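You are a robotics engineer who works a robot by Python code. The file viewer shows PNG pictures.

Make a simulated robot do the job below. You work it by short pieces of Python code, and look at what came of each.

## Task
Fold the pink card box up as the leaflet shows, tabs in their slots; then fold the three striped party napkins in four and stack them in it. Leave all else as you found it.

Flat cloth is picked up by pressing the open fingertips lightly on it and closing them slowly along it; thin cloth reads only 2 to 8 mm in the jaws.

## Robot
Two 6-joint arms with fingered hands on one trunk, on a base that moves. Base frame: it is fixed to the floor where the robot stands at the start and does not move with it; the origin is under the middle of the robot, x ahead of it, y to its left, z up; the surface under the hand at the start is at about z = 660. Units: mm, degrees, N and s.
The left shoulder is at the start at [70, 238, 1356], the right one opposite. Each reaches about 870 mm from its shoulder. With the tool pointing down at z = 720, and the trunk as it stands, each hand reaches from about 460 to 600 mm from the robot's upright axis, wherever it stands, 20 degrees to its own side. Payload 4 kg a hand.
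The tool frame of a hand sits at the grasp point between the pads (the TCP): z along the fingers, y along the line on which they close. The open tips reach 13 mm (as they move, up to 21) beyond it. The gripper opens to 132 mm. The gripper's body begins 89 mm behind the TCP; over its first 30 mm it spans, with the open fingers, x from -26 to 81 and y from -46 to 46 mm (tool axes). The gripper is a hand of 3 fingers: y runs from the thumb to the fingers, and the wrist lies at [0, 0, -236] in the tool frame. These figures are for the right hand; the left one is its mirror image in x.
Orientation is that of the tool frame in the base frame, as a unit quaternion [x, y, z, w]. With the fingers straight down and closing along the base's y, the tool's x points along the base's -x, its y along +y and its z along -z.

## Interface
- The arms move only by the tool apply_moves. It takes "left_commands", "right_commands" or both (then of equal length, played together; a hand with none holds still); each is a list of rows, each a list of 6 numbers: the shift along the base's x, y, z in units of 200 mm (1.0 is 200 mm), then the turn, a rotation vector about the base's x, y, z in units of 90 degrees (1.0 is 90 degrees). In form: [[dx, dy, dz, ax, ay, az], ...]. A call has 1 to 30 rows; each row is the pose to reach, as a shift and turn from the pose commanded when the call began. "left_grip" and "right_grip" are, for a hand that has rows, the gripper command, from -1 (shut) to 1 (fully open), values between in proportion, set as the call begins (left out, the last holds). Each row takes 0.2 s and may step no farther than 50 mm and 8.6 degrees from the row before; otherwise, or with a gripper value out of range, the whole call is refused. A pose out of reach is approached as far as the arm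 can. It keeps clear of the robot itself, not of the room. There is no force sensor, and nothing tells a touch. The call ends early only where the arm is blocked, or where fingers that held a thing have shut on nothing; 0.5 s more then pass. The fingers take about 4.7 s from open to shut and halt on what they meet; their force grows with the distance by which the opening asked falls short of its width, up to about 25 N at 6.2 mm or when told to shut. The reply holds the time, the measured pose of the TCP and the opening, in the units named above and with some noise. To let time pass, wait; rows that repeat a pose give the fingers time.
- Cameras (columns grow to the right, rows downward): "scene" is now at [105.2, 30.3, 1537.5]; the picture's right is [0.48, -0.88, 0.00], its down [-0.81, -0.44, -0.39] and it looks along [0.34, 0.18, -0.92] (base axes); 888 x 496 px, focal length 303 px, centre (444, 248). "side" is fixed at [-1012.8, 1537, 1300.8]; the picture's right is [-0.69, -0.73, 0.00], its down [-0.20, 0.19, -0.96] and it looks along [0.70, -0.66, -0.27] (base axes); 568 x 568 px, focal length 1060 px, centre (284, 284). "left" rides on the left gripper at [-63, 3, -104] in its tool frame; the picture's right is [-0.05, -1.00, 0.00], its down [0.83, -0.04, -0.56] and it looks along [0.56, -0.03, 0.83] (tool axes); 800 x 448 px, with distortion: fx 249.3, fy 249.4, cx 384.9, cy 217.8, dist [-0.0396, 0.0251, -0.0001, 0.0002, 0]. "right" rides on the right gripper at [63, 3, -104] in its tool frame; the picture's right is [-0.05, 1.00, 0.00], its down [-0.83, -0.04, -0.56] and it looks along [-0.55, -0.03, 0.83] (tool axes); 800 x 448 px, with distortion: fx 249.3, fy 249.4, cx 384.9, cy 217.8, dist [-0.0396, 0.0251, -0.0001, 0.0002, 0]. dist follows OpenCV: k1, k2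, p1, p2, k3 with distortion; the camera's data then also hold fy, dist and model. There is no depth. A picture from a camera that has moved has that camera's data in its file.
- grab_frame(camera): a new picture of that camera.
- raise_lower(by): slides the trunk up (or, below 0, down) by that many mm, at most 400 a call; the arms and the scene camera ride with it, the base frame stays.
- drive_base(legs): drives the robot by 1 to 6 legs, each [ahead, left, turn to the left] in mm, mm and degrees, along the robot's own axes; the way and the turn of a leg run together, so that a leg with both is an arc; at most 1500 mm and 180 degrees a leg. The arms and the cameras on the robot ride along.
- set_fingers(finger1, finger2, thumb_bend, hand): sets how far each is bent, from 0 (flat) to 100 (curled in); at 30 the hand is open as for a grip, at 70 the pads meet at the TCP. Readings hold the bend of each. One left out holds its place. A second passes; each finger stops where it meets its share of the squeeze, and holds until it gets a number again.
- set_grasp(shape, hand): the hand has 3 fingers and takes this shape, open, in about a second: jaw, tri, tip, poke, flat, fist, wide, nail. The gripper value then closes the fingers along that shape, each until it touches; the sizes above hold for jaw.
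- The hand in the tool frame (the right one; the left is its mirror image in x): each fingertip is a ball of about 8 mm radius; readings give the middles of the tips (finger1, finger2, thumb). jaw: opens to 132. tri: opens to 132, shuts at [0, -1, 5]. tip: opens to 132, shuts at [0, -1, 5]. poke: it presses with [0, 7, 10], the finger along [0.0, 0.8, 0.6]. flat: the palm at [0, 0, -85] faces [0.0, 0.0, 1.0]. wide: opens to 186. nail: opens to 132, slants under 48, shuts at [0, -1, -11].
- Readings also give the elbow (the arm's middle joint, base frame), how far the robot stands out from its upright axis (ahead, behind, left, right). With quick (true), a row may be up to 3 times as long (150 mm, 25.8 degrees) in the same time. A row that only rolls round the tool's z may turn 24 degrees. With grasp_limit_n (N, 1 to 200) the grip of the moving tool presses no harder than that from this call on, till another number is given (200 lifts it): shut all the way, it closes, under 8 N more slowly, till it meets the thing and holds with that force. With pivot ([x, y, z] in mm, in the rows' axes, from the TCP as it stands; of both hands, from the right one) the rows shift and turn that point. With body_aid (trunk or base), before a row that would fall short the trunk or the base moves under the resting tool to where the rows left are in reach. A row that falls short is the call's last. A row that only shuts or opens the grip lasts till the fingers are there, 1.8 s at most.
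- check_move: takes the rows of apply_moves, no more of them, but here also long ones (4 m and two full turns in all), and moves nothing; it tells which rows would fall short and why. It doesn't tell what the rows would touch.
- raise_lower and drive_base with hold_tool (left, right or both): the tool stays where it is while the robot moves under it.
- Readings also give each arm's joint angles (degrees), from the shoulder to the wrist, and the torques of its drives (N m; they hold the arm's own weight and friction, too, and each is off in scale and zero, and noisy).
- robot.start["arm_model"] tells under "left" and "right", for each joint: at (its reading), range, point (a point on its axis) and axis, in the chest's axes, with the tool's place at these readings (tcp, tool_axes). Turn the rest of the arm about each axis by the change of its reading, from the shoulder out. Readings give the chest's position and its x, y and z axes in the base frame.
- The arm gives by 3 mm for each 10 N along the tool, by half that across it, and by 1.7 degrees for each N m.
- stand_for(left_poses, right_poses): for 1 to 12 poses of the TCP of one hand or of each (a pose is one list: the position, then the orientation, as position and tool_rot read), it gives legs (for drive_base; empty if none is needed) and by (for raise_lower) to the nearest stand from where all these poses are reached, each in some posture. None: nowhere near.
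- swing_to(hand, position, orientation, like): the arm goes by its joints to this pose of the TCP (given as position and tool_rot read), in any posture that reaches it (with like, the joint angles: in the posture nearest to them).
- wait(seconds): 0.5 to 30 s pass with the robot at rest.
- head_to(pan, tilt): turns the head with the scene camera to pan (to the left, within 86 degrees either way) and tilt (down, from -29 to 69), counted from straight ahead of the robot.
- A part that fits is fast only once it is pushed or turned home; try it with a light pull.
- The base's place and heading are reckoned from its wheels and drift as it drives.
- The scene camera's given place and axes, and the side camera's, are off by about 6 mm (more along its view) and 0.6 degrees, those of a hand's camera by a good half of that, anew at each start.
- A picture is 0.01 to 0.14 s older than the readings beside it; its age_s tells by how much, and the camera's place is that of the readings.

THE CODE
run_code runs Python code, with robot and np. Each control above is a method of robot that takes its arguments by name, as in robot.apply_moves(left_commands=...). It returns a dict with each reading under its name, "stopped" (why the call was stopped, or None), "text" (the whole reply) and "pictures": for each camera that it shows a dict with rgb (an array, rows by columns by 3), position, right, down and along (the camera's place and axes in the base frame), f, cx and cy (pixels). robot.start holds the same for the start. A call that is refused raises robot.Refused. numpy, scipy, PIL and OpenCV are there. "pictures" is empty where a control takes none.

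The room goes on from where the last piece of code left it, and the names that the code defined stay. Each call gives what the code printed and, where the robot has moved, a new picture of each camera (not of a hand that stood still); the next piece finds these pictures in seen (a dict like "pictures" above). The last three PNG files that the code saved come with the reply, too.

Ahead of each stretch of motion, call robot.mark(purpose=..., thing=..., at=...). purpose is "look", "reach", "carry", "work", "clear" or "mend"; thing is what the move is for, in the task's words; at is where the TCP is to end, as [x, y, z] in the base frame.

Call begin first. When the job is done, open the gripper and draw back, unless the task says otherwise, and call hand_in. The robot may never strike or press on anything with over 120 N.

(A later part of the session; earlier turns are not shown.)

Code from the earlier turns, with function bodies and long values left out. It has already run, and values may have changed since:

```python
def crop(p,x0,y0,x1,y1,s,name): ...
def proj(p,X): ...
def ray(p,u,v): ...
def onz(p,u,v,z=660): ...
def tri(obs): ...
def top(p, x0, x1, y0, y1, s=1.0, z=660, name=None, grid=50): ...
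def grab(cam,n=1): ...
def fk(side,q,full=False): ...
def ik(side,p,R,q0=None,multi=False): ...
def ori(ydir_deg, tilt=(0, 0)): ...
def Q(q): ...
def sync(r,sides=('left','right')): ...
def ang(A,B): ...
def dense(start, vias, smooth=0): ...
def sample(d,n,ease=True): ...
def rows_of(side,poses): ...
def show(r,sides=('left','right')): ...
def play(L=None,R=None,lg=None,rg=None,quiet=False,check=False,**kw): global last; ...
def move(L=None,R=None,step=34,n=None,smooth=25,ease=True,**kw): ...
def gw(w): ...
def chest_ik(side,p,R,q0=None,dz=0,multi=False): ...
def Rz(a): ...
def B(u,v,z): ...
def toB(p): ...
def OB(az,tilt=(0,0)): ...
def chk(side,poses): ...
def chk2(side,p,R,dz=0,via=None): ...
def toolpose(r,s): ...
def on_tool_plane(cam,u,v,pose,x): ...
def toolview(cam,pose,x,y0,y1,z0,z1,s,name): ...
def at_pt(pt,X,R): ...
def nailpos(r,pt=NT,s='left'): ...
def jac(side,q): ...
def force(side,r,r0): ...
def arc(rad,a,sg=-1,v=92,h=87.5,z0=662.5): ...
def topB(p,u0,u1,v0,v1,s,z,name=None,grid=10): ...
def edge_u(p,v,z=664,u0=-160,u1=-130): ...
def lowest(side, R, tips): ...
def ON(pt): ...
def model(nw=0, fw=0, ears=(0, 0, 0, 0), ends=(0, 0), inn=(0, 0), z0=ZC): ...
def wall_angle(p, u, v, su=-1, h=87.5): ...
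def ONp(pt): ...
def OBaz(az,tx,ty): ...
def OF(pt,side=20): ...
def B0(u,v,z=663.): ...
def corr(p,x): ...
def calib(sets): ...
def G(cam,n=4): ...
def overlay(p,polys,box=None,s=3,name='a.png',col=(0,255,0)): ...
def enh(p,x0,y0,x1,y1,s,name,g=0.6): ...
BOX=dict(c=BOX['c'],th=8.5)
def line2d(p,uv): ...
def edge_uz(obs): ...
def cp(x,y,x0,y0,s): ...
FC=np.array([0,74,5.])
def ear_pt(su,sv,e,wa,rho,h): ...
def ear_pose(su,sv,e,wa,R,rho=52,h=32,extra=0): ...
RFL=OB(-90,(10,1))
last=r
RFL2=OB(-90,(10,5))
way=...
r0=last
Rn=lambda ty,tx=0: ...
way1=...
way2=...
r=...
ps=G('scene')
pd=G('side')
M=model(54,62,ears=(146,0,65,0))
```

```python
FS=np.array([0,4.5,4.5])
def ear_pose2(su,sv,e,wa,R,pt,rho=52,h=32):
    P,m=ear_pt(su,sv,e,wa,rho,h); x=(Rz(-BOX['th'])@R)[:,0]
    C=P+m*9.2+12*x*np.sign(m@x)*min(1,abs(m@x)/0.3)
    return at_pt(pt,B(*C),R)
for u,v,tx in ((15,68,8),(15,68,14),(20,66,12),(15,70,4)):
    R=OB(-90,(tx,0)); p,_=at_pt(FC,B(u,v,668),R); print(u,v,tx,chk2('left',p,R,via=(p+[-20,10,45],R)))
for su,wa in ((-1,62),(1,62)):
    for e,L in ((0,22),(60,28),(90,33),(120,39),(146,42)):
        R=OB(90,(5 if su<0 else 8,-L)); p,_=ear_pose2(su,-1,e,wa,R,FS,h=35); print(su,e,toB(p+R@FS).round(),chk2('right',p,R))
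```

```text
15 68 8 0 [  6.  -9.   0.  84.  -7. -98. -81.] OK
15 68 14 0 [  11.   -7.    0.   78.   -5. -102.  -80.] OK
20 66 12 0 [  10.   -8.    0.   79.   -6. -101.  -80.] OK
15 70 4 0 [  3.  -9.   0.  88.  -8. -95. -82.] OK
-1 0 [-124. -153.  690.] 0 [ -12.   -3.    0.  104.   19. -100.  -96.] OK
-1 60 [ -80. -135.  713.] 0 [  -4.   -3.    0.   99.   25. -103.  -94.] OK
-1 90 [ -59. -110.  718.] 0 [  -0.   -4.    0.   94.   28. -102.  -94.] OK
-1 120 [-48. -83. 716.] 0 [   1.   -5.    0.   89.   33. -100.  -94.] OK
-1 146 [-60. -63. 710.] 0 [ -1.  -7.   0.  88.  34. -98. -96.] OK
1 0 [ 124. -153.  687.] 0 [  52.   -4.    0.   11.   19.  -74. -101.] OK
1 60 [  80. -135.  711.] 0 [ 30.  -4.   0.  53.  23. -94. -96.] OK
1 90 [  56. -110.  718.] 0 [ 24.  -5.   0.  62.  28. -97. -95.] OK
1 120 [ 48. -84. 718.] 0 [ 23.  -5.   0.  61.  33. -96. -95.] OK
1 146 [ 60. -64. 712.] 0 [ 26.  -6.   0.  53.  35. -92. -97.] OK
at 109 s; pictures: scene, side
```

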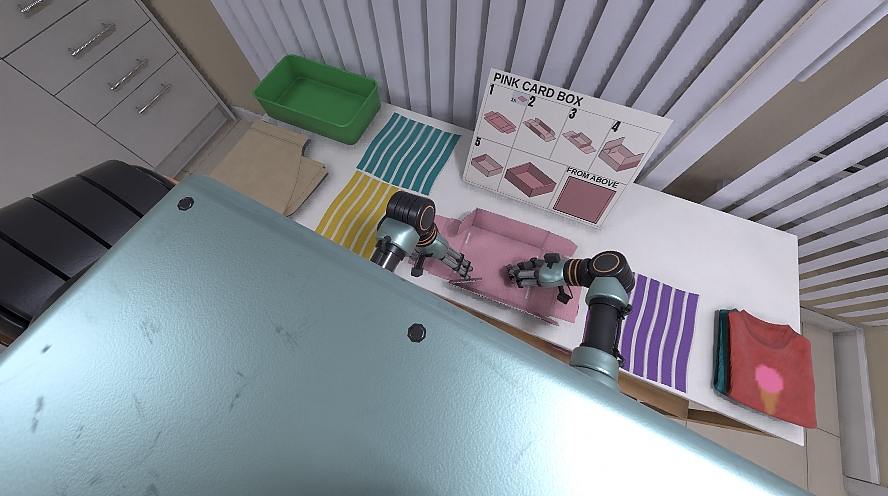

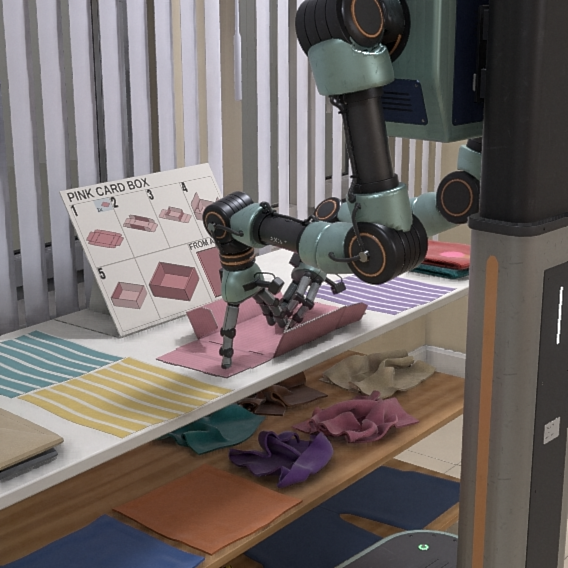

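```python
RH=OB(-90,(9,0))
wl=[at_pt(FC,B(-35,68,716),OB(-90,(3,9))),at_pt(FC,B(15,68,708),OB(-90,(8,3))),at_pt(FC,B(18,68,685),RH),at_pt(FC,B(18,68,665),RH)]
Rr=lambda L,tx=3,az=90: OB(az,(tx,-L))
w1=[at_pt(FS,B(-28,-62,712),Rr(42,0,138)),at_pt(FS,B(-75,-120,745),Rr(33,2,108)),at_pt(FS,B(-140,-153,738),Rr(24)),at_pt(FS,B(-149,-153,715),Rr(22)),at_pt(FS,B(-147,-153,692),Rr(22))]
w2=[ear_pose2(-1,-1,e,wa,Rr(L,4),FS,h=h) for e,wa,h,L in ((5,62,35,22),(30,65,35,24),(55,67,35,27),(75,66,35,30),(95,65,35,33),(115,63,35,37),(132,61,36,40),(146,60,36,42))]
move(L=wl,n=8,smooth=10,check=True); move(R=w1+w2,n=28,smooth=10,check=True)
r0=last
robot.mark(purpose='work',thing='pink card box: hold the base down',at=wl[-1][0].round().tolist())
r=move(L=wl,n=8,smooth=10); print(force('left',r,r0))
if not r['stopped']:
    robot.mark(purpose='reach',thing='pink card box: near-right ear',at=w1[-1][0].round().tolist())
    r=move(R=w1,n=14,smooth=14)
ps=G('scene'); pd=G('side')
M=model(63,62,ears=(72,-10,70,0))
overlay(ps,M,(400,180,610,350),6,'a.png'); overlay(pd,M,(135,255,400,390),5,'b.png')
```

```text
every row is in reach
left fingertips at the last pose, as now bent (base frame): [[381.0, 306.0, 667.0], [404.0, 310.0, 663.0], [365.0, 456.0, 666.0]]
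every row is in reach
right fingertips at the last pose, as now bent (base frame): [[327.0, 163.0, 713.0], [351.0, 168.0, 709.0], [340.0, 157.0, 705.0]]
left [380.2, 382.2, 674.8] err [0.3 0.4 4.9] 0.6deg w 132.0 q [6.8, -8.0, 0.0, 83.6, -5.9, -99.2, -81.1] tq [6.44, -2.6, 0.48, 2.05, 0.02, 0.63, 0.0] tips [[-11.7, 74.4, 5.2], [12.1, 75.0, 5.4], [-0.3, -77.0, 3.6]]
chest [-28.7, 184.9, 1246.0] t 111.3
[-6.6  3.1  6.4]
right [273.1, 55.2, 694.1] err [-0.5 -0.1 -0.4] 0.4deg w 0.0 q [-18.0, -1.6, 0.0, 110.0, 20.1, -97.6, -96.5] tq [2.44, -0.96, -0.26, 5.77, 0.33, -0.07, -0.04] tips [[12.0, 3.2, 5.1], [-12.4, 3.2, 4.8], [0.7, -5.5, 3.2]]
chest [-26.8, 184.7, 1245.7] t 115.3
at 115 s; pictures: scene, right, left, side, a.png, b.png
```

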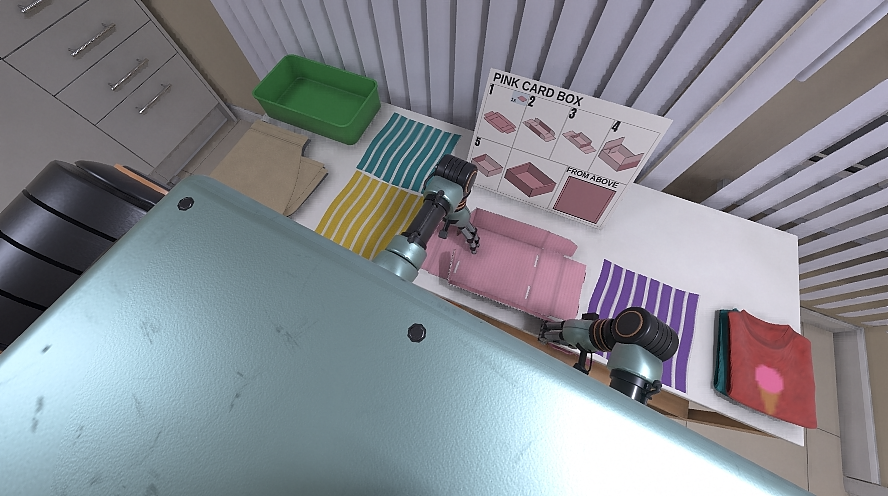

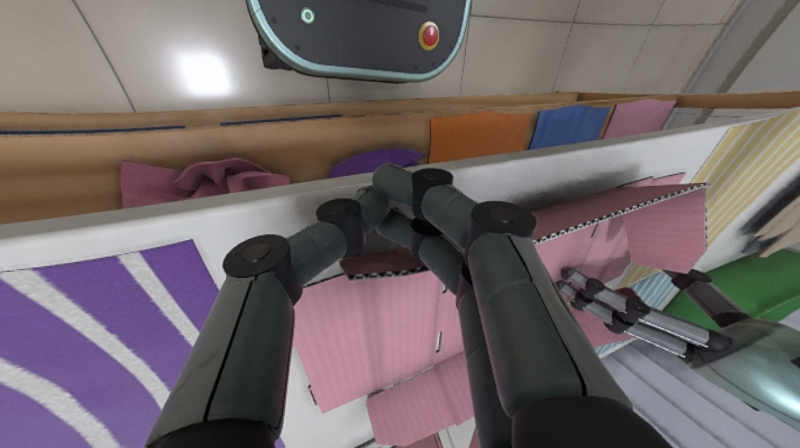

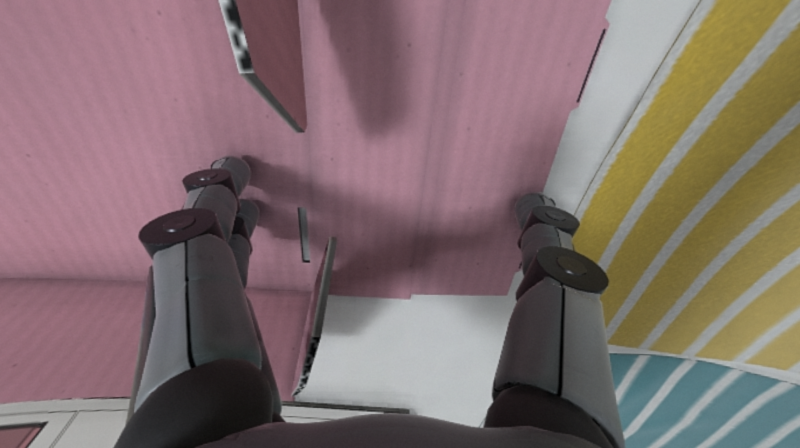

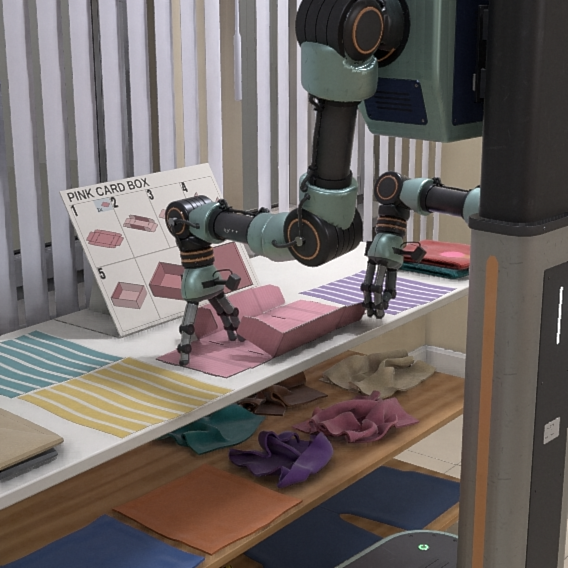

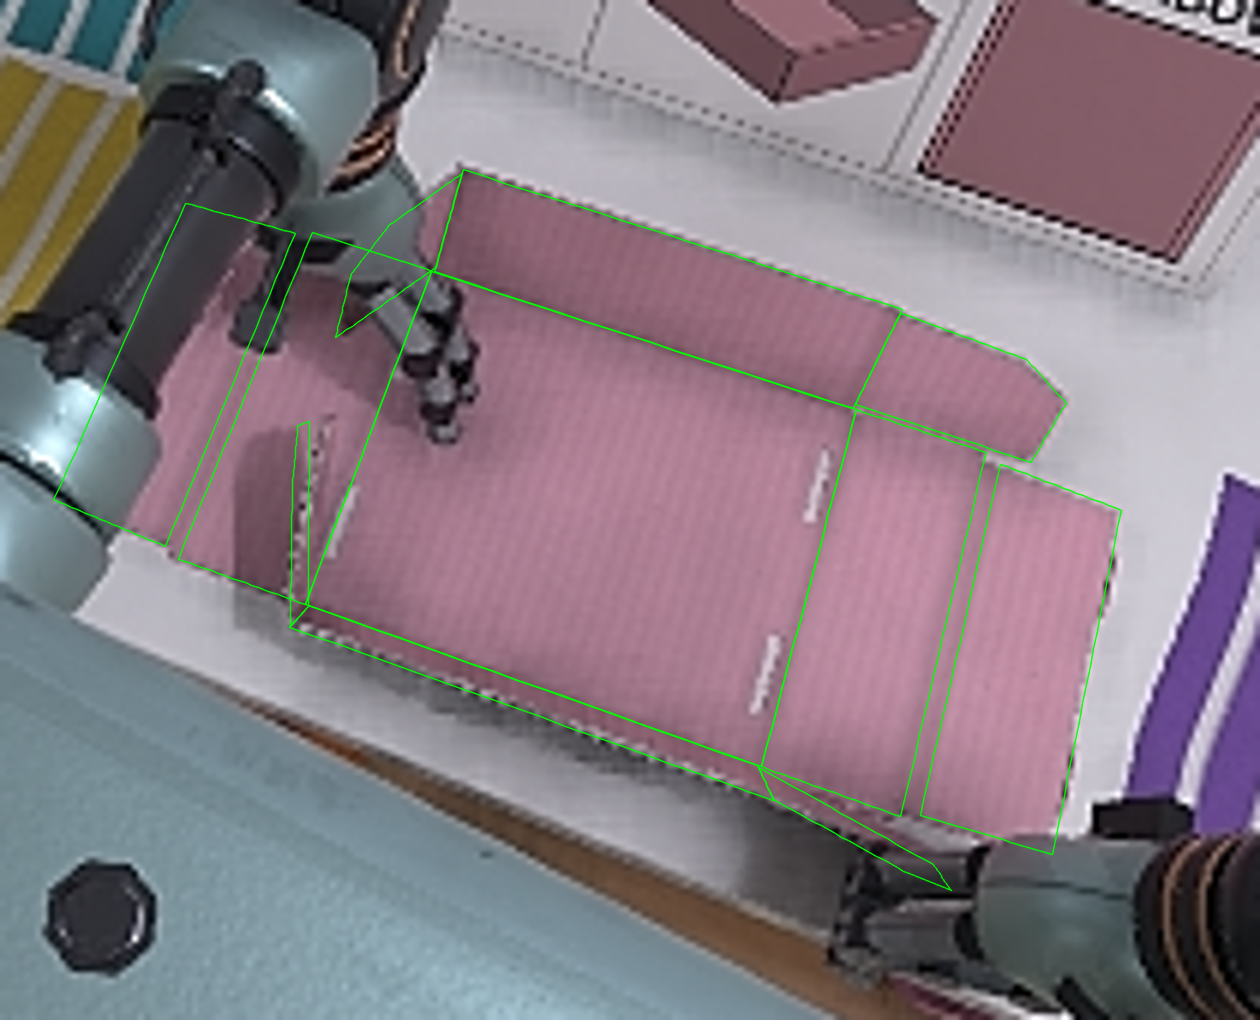

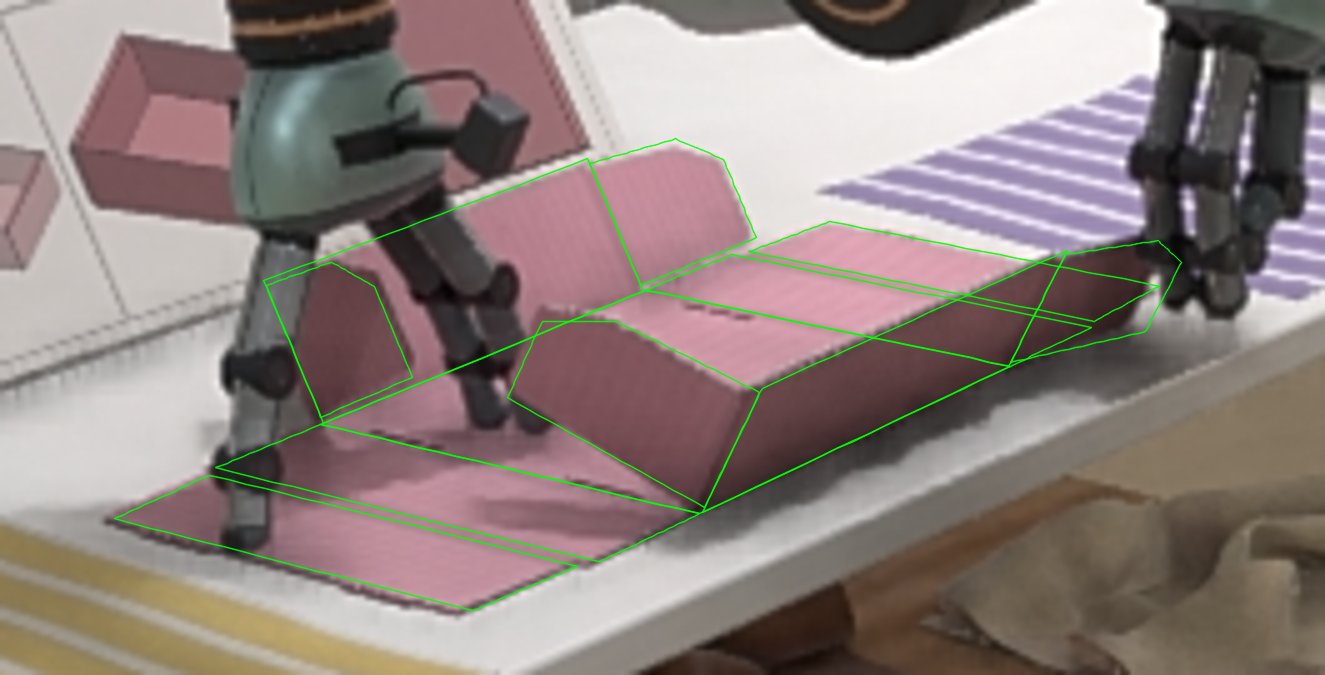

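```python
robot.mark(purpose='work',thing='pink card box: near-right ear in',at=w2[-1][0].round().tolist())
r=move(R=w2,n=13,smooth=8)
ps=G('scene'); pd=G('side')
M=model(62,62,ears=(77,148,70,0))
overlay(ps,M,(400,180,610,350),6,'a.png'); overlay(pd,M,(135,255,400,390),5,'b.png')
w3=[ear_pose2(-1,-1,122,62,Rr(40,4),FS,rho=58,h=38),at_pt(FS,B(-5,-105,742),Rr(35,0)),at_pt(FS,B(100,-150,745),Rr(26,-8)),at_pt(FS,B(145,-153,728),Rr(22,-12)),at_pt(FS,B(143,-153,692),Rr(22,-12))]
w4=[ear_pose2(1,-1,e,wa,Rr(L,tx),FS,h=h) for e,wa,h,L,tx in ((12,62,35,22,-10),(33,65,35,24,-6),(55,67,35,27,-2),(75,66,35,30,2),(95,65,35,33,4),(115,63,35,37,6),(132,61,36,40,6),(147,60,36,42,6))]
move(R=w3+w4,n=28,smooth=10,check=True)
```

```text
right [340.6, 159.9, 711.8] err [0.1 0.5 0.2] 0.3deg w 0.0 q [-2.1, -6.4, 0.0, 90.2, 35.1, -97.7, -96.0] tq [5.57, -2.41, -0.03, 5.58, 0.72, -0.26, 0.04] tips [[12.3, 2.2, 4.9], [-11.5, 1.1, 4.8], [0.7, -5.5, 3.2]]
chest [-26.3, 184.9, 1245.7] t 118.5
every row is in reach
right fingertips at the last pose, as now bent (base frame): [[449.0, 185.0, 712.0], [473.0, 190.0, 709.0], [462.0, 180.0, 707.0]]
at 119 s; pictures: scene, right, side, a.png, b.png
```

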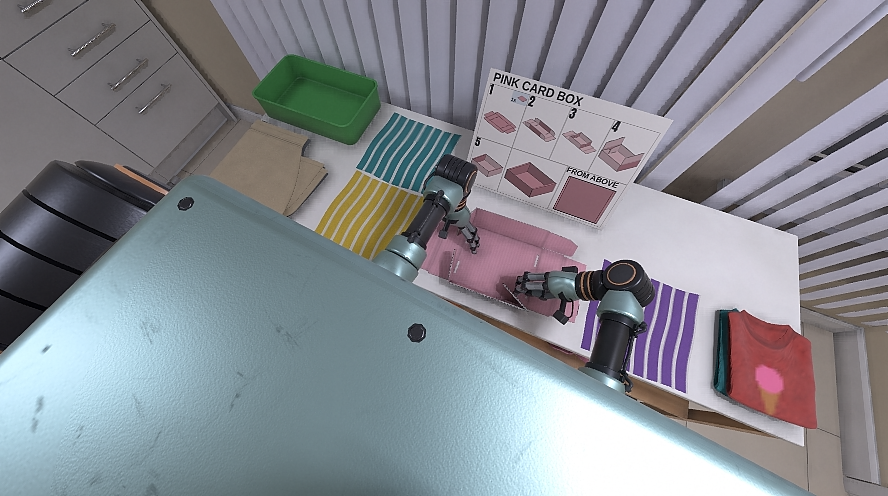

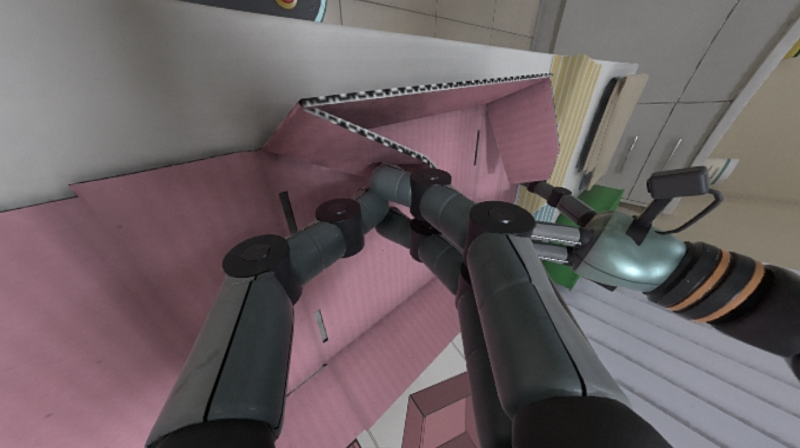

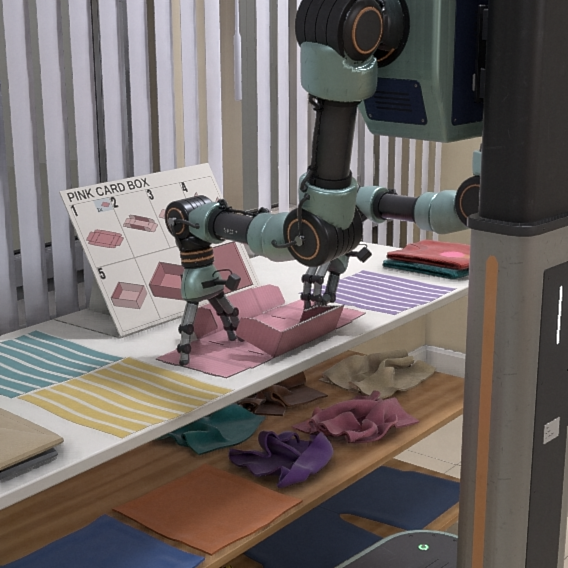

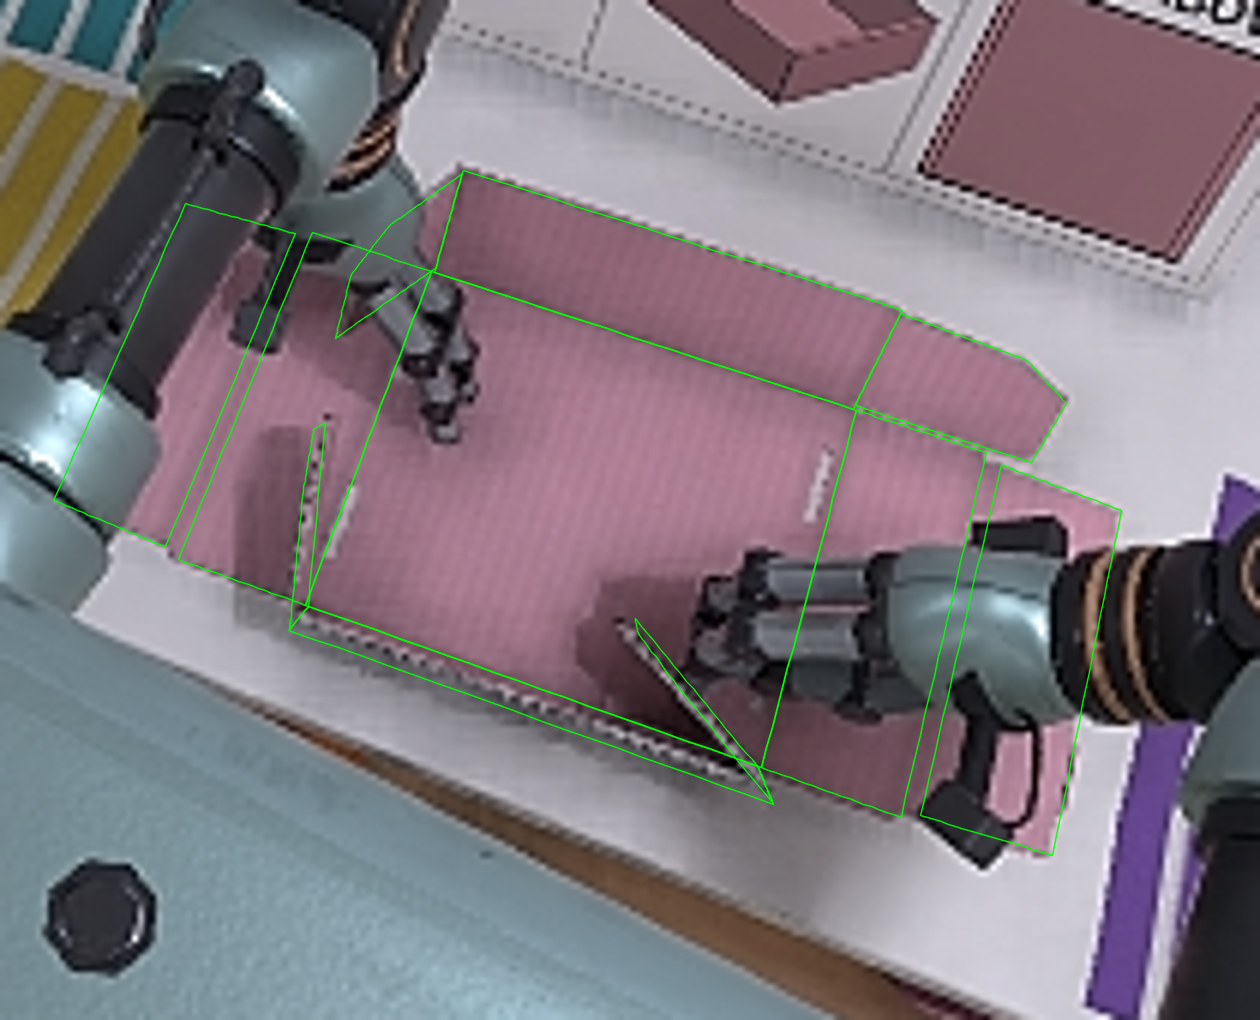

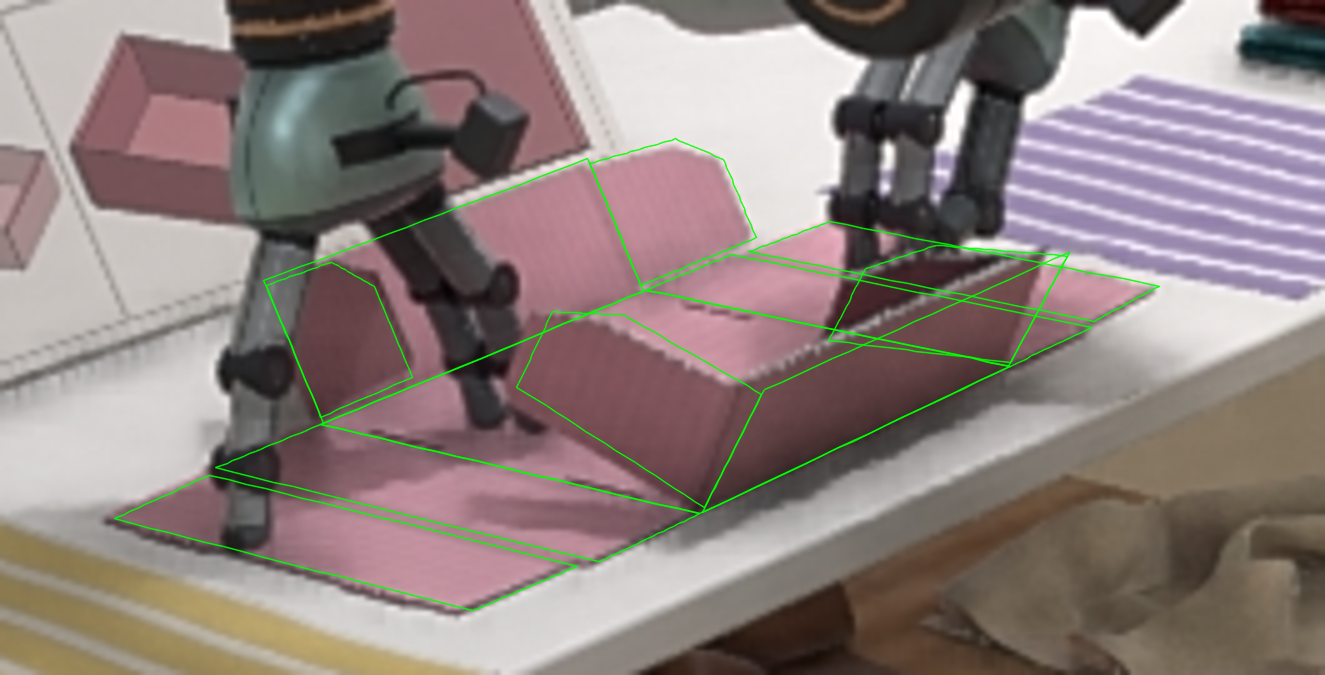

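```python
robot.mark(purpose='reach',thing='pink card box: far-right ear',at=w3[-1][0].round().tolist())
r=move(R=w3,n=13,smooth=14,quiet=True)
robot.mark(purpose='work',thing='pink card box: far-right ear in',at=w4[-1][0].round().tolist())
if not r['stopped']: r=move(R=w4,n=13,smooth=8)
ps=G('scene'); pd=G('side')
M=model(68,68,ears=(77,75,70,150))
overlay(ps,M,(400,180,610,350),6,'a.png'); overlay(pd,M,(135,255,400,390),5,'b.png')
```

```text
right [462.5, 182.8, 713.6] err [-0.   0.2  0.4] 0.5deg w 0.0 q [23.6, -6.3, 0.0, 57.4, 35.7, -91.6, -97.5] tq [10.36, -2.39, -0.02, 5.8, 0.55, -0.12, 0.0] tips [[11.5, 3.0, 5.5], [-11.5, 1.1, 4.8], [0.7, -5.5, 3.2]]
chest [-25.8, 184.7, 1245.7] t 124.9
at 125 s; pictures: scene, right, side, a.png, b.png
```

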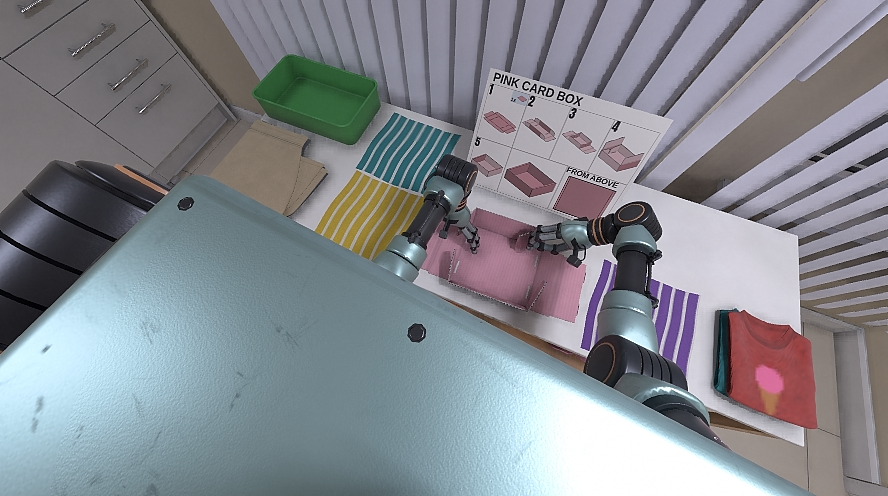

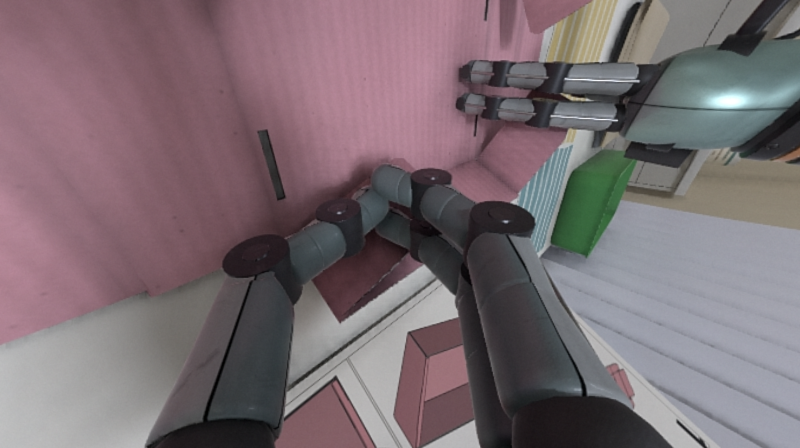

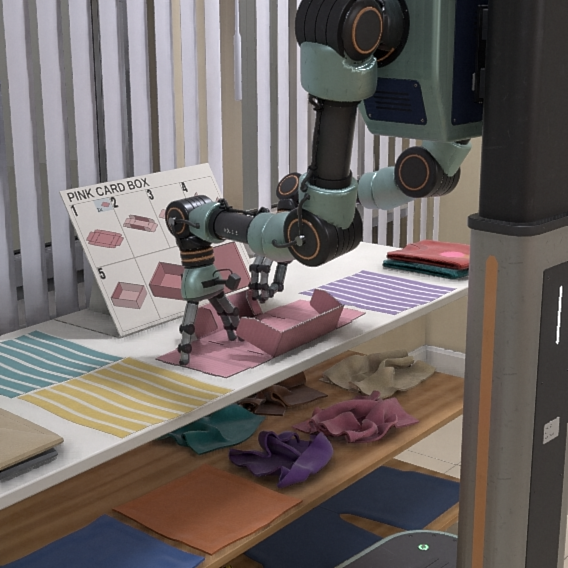

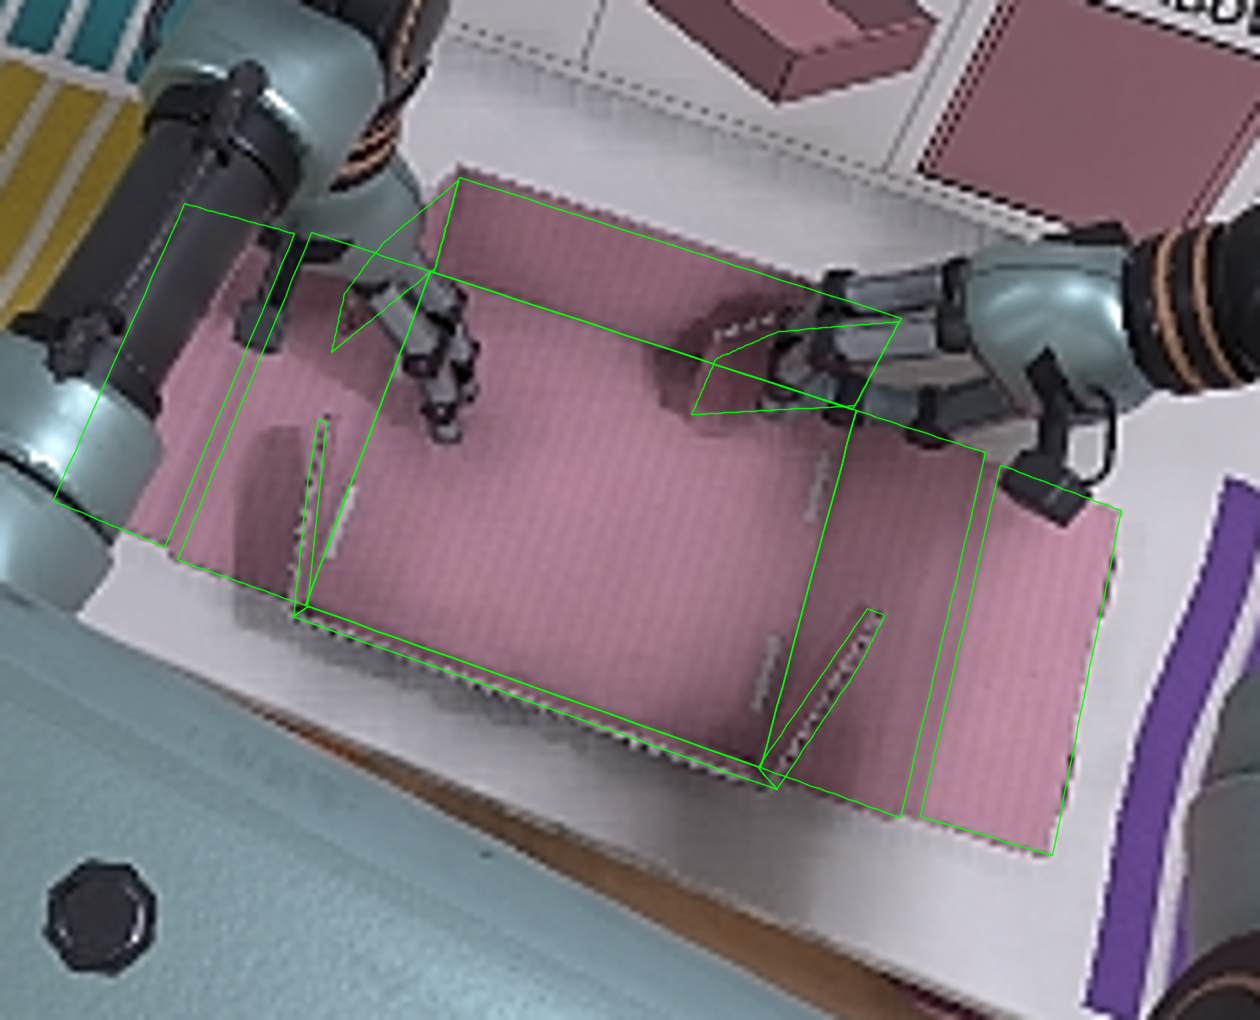

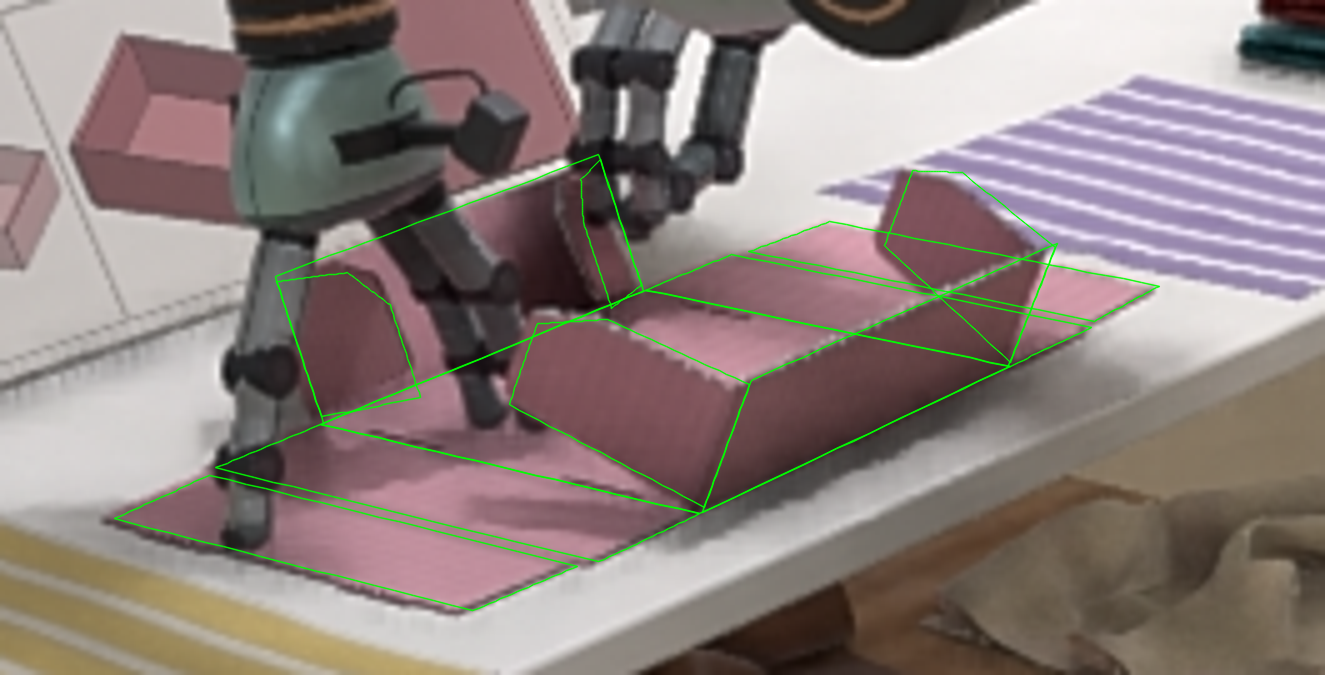

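```python
pr=grab('right',2); pl=grab('left',2)
def tool_pt(p,side,px,x):
    P,R=toolpose(last,side); o=R.T@(np.array(p['position'])-P); d=R.T@ray(p,*px); t=(x-o[0])/d[0]; return (o+t*d).round(1)
for nm,px,x in (('th dist',(338,211),9),('th mid',(256,256),11),('f dist',(431,177),21),('f mid',(502,216),23)):
    print(nm,tool_pt(pr,'right',px,x))
for nm,px,x in (('L th dist',(552,217),-9),('L th mid',(571,266),-11),('L f dist',(208,178),-21),('L f mid',(178,228),-23)):
    print(nm,tool_pt(pl,'left',px,x))
crop(pr,200,140,560,330,3.5,'a.png')
for v,L,tx in ((-62,35,8),(-62,32,15),(-68,30,18),(-70,28,22),(-75,28,15),(-62,30,25)):
    R=Rr(L,tx); p,_=at_pt(FS,B(2,v,672),R); print(v,L,tx,chk2('right',p,R,via=(p+[0,-20,50],R)))
```

```text
th dist [  9.  -19.  -16.9]
th mid [ 11.  -40.5 -45.1]
f dist [ 21.   18.8 -14.5]
f mid [ 23.   33.3 -46.3]
L th dist [ -9.  -70.5 -16. ]
L th mid [-11.  -57.4 -47.7]
L f dist [-21.   66.9 -18.9]
L f mid [-23.   54.3 -52.2]
-62 35 8 0 [ 14.  -9.   0.  67.  25. -92. -97.] OK
-62 32 15 0 [ 19. -10.   0.  58.  21. -96. -94.] (row 2: the arm would meet the robot's body; short by 22.0 mm and 0.0 degrees; t
-68 30 18 0 [ 22. -10.   0.  54.  19. -97. -93.] OK
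-70 28 22 0 [ 27. -11.   0.  47.  17. -98. -92.] OK
-75 28 15 0 [ 19. -11.   0.  60.  17. -97. -93.] (row 2: the arm would meet the robot's body; short by 42.0 mm and 0.0 degrees; t
-62 30 25 0 [ 31. -10.   0.  39.  20. -96. -93.] OK
at 125 s; pictures: scene, side, a.png
```

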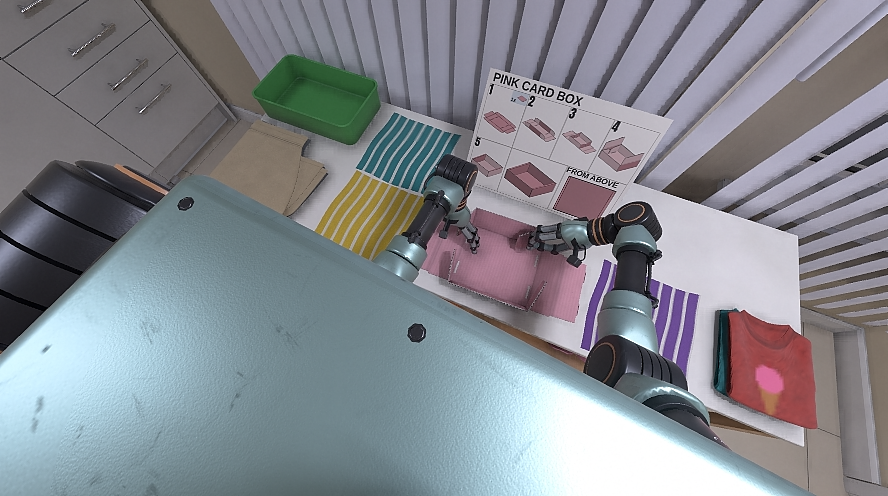

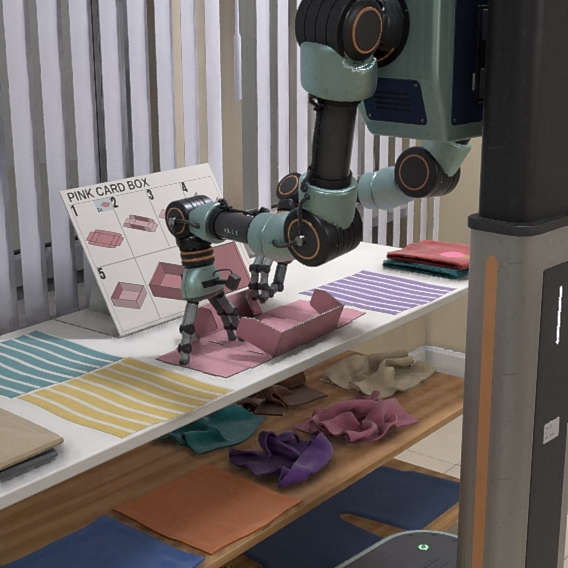

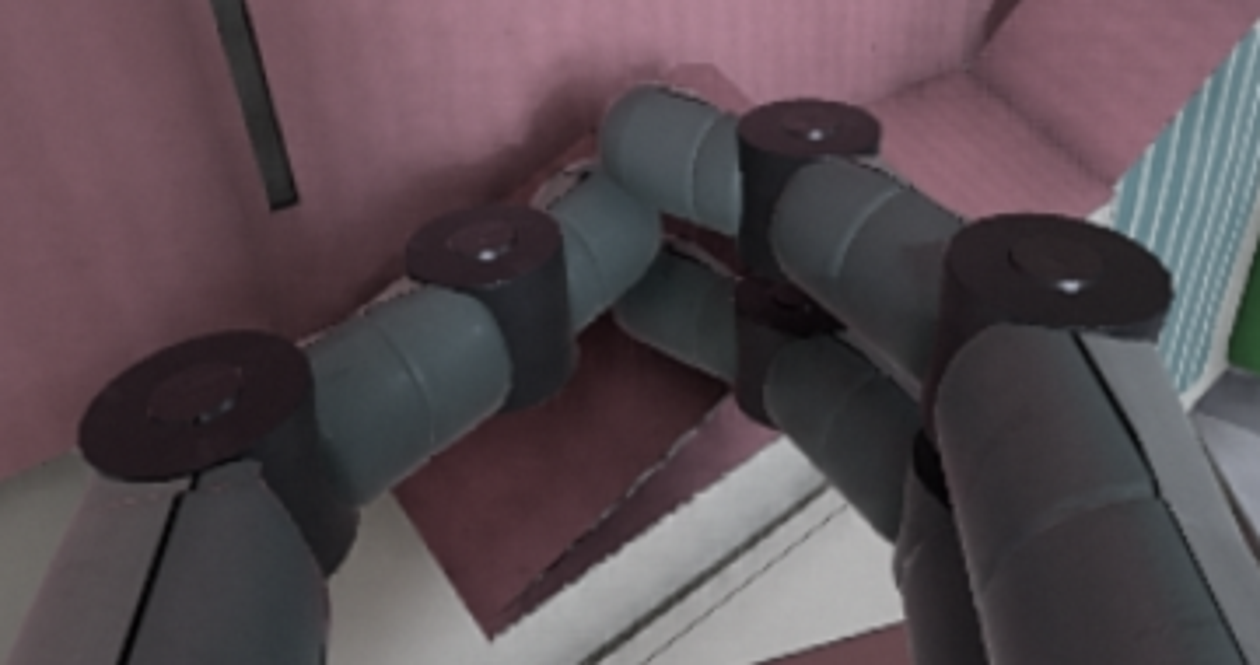

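```python
for nm,px,x in (('nail th dist',(513,222),-9),('nail th mid',(603,282),-11),('curl f dist',(400,205),-21),('curl f mid',(295,213),-23)):
    print(nm,tool_pt(pl,'left',px,x))
RH2=Rr(37,8)
wr=[at_pt(FS,B(25,-64,714),Rr(40,6)),at_pt(FS,B(-1,-60,706),Rr(38,8)),at_pt(FS,B(-1,-60,686),RH2),at_pt(FS,B(-1,-60,664),RH2)]
RK=OB(-90,(0,0))
wl=[at_pt(FC,B(12,70,755),OB(-90,(6,0))),(B(2,200,765),RK)]
move(R=wr,n=8,smooth=8,check=True); move(L=wl,n=6,check=True)
r0=last
robot.mark(purpose='work',thing='pink card box: hold the base down',at=wr[-1][0].round().tolist())
r=move(R=wr,n=8,smooth=8); print(force('right',r,r0))
if not r['stopped']:
    robot.mark(purpose='reach',thing='pink card box: left end flap',at=wl[-1][0].round().tolist())
    r=move(L=wl,n=7,smooth=20)
    r=robot.set_grasp(shape='nail',hand='left'); last=r
ps=G('scene'); pd=G('side'); pl=grab('left',3)
M=model(68,65,ears=(77,75,70,75))
overlay(ps,M,(400,180,610,350),6,'a.png'); overlay(pd,M,(135,255,400,390),5,'b.png'); overlay(pl,M,None,1.6,'c.png')
```

```text
nail th dist [ -9.  -51.2 -21.2]
nail th mid [-11.  -63.  -53.9]
curl f dist [-21.   -3.9 -32.3]
curl f mid [-23.   27.1 -42.9]
every row is in reach
right fingertips at the last pose, as now bent (base frame): [[386.0, 176.0, 664.0], [410.0, 181.0, 660.0], [399.0, 171.0, 659.0]]
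left hand would fall short: row 3 (row 3: the arm would meet the robot's body; short by 20.0 mm and 1.0 degrees; another posture of the arm reaches the last pose; with body_aid the robot looks for a place from which the rows are in reach)
left fingertips at the last pose, as now bent (base frame): [[354.0, 361.0, 760.0], [378.0, 365.0, 760.0], [338.0, 510.0, 761.0]]
right [400.7, 173.0, 674.2] err [ 0.8 -0.6  9.3] 1.3deg w 0.0 q [13.1, -7.9, 0.0, 66.3, 29.1, -91.6, -98.1] tq [2.97, -0.1, -0.04, 0.65, -2.0, 2.06, 0.12] tips [[11.5, 3.0, 5.5], [-12.1, 4.4, 5.2], [-0.2, -1.4, 1.3]]
chest [-28.7, 184.2, 1246.1] t 127.0
[-3.1 -4.4 24.7]
left [375.9, 381.7, 722.1] err [ 23.4 -54.  -42.9] 7.3deg w 131.2 q [4.7, -10.1, 0.0, 94.7, -9.3, -106.6, -82.9] tq [10.32, -2.39, 0.47, 3.79, 0.03, -0.21, 0.03] tips [[-11.7, 74.4, 5.2], [11.0, 74.9, 5.6], [0.2, -74.8, 3.9]]
chest [-27.6, 184.7, 1245.7] t 128.1
at 129 s; pictures: scene, right, left, side, a.png, b.png, c.png
```

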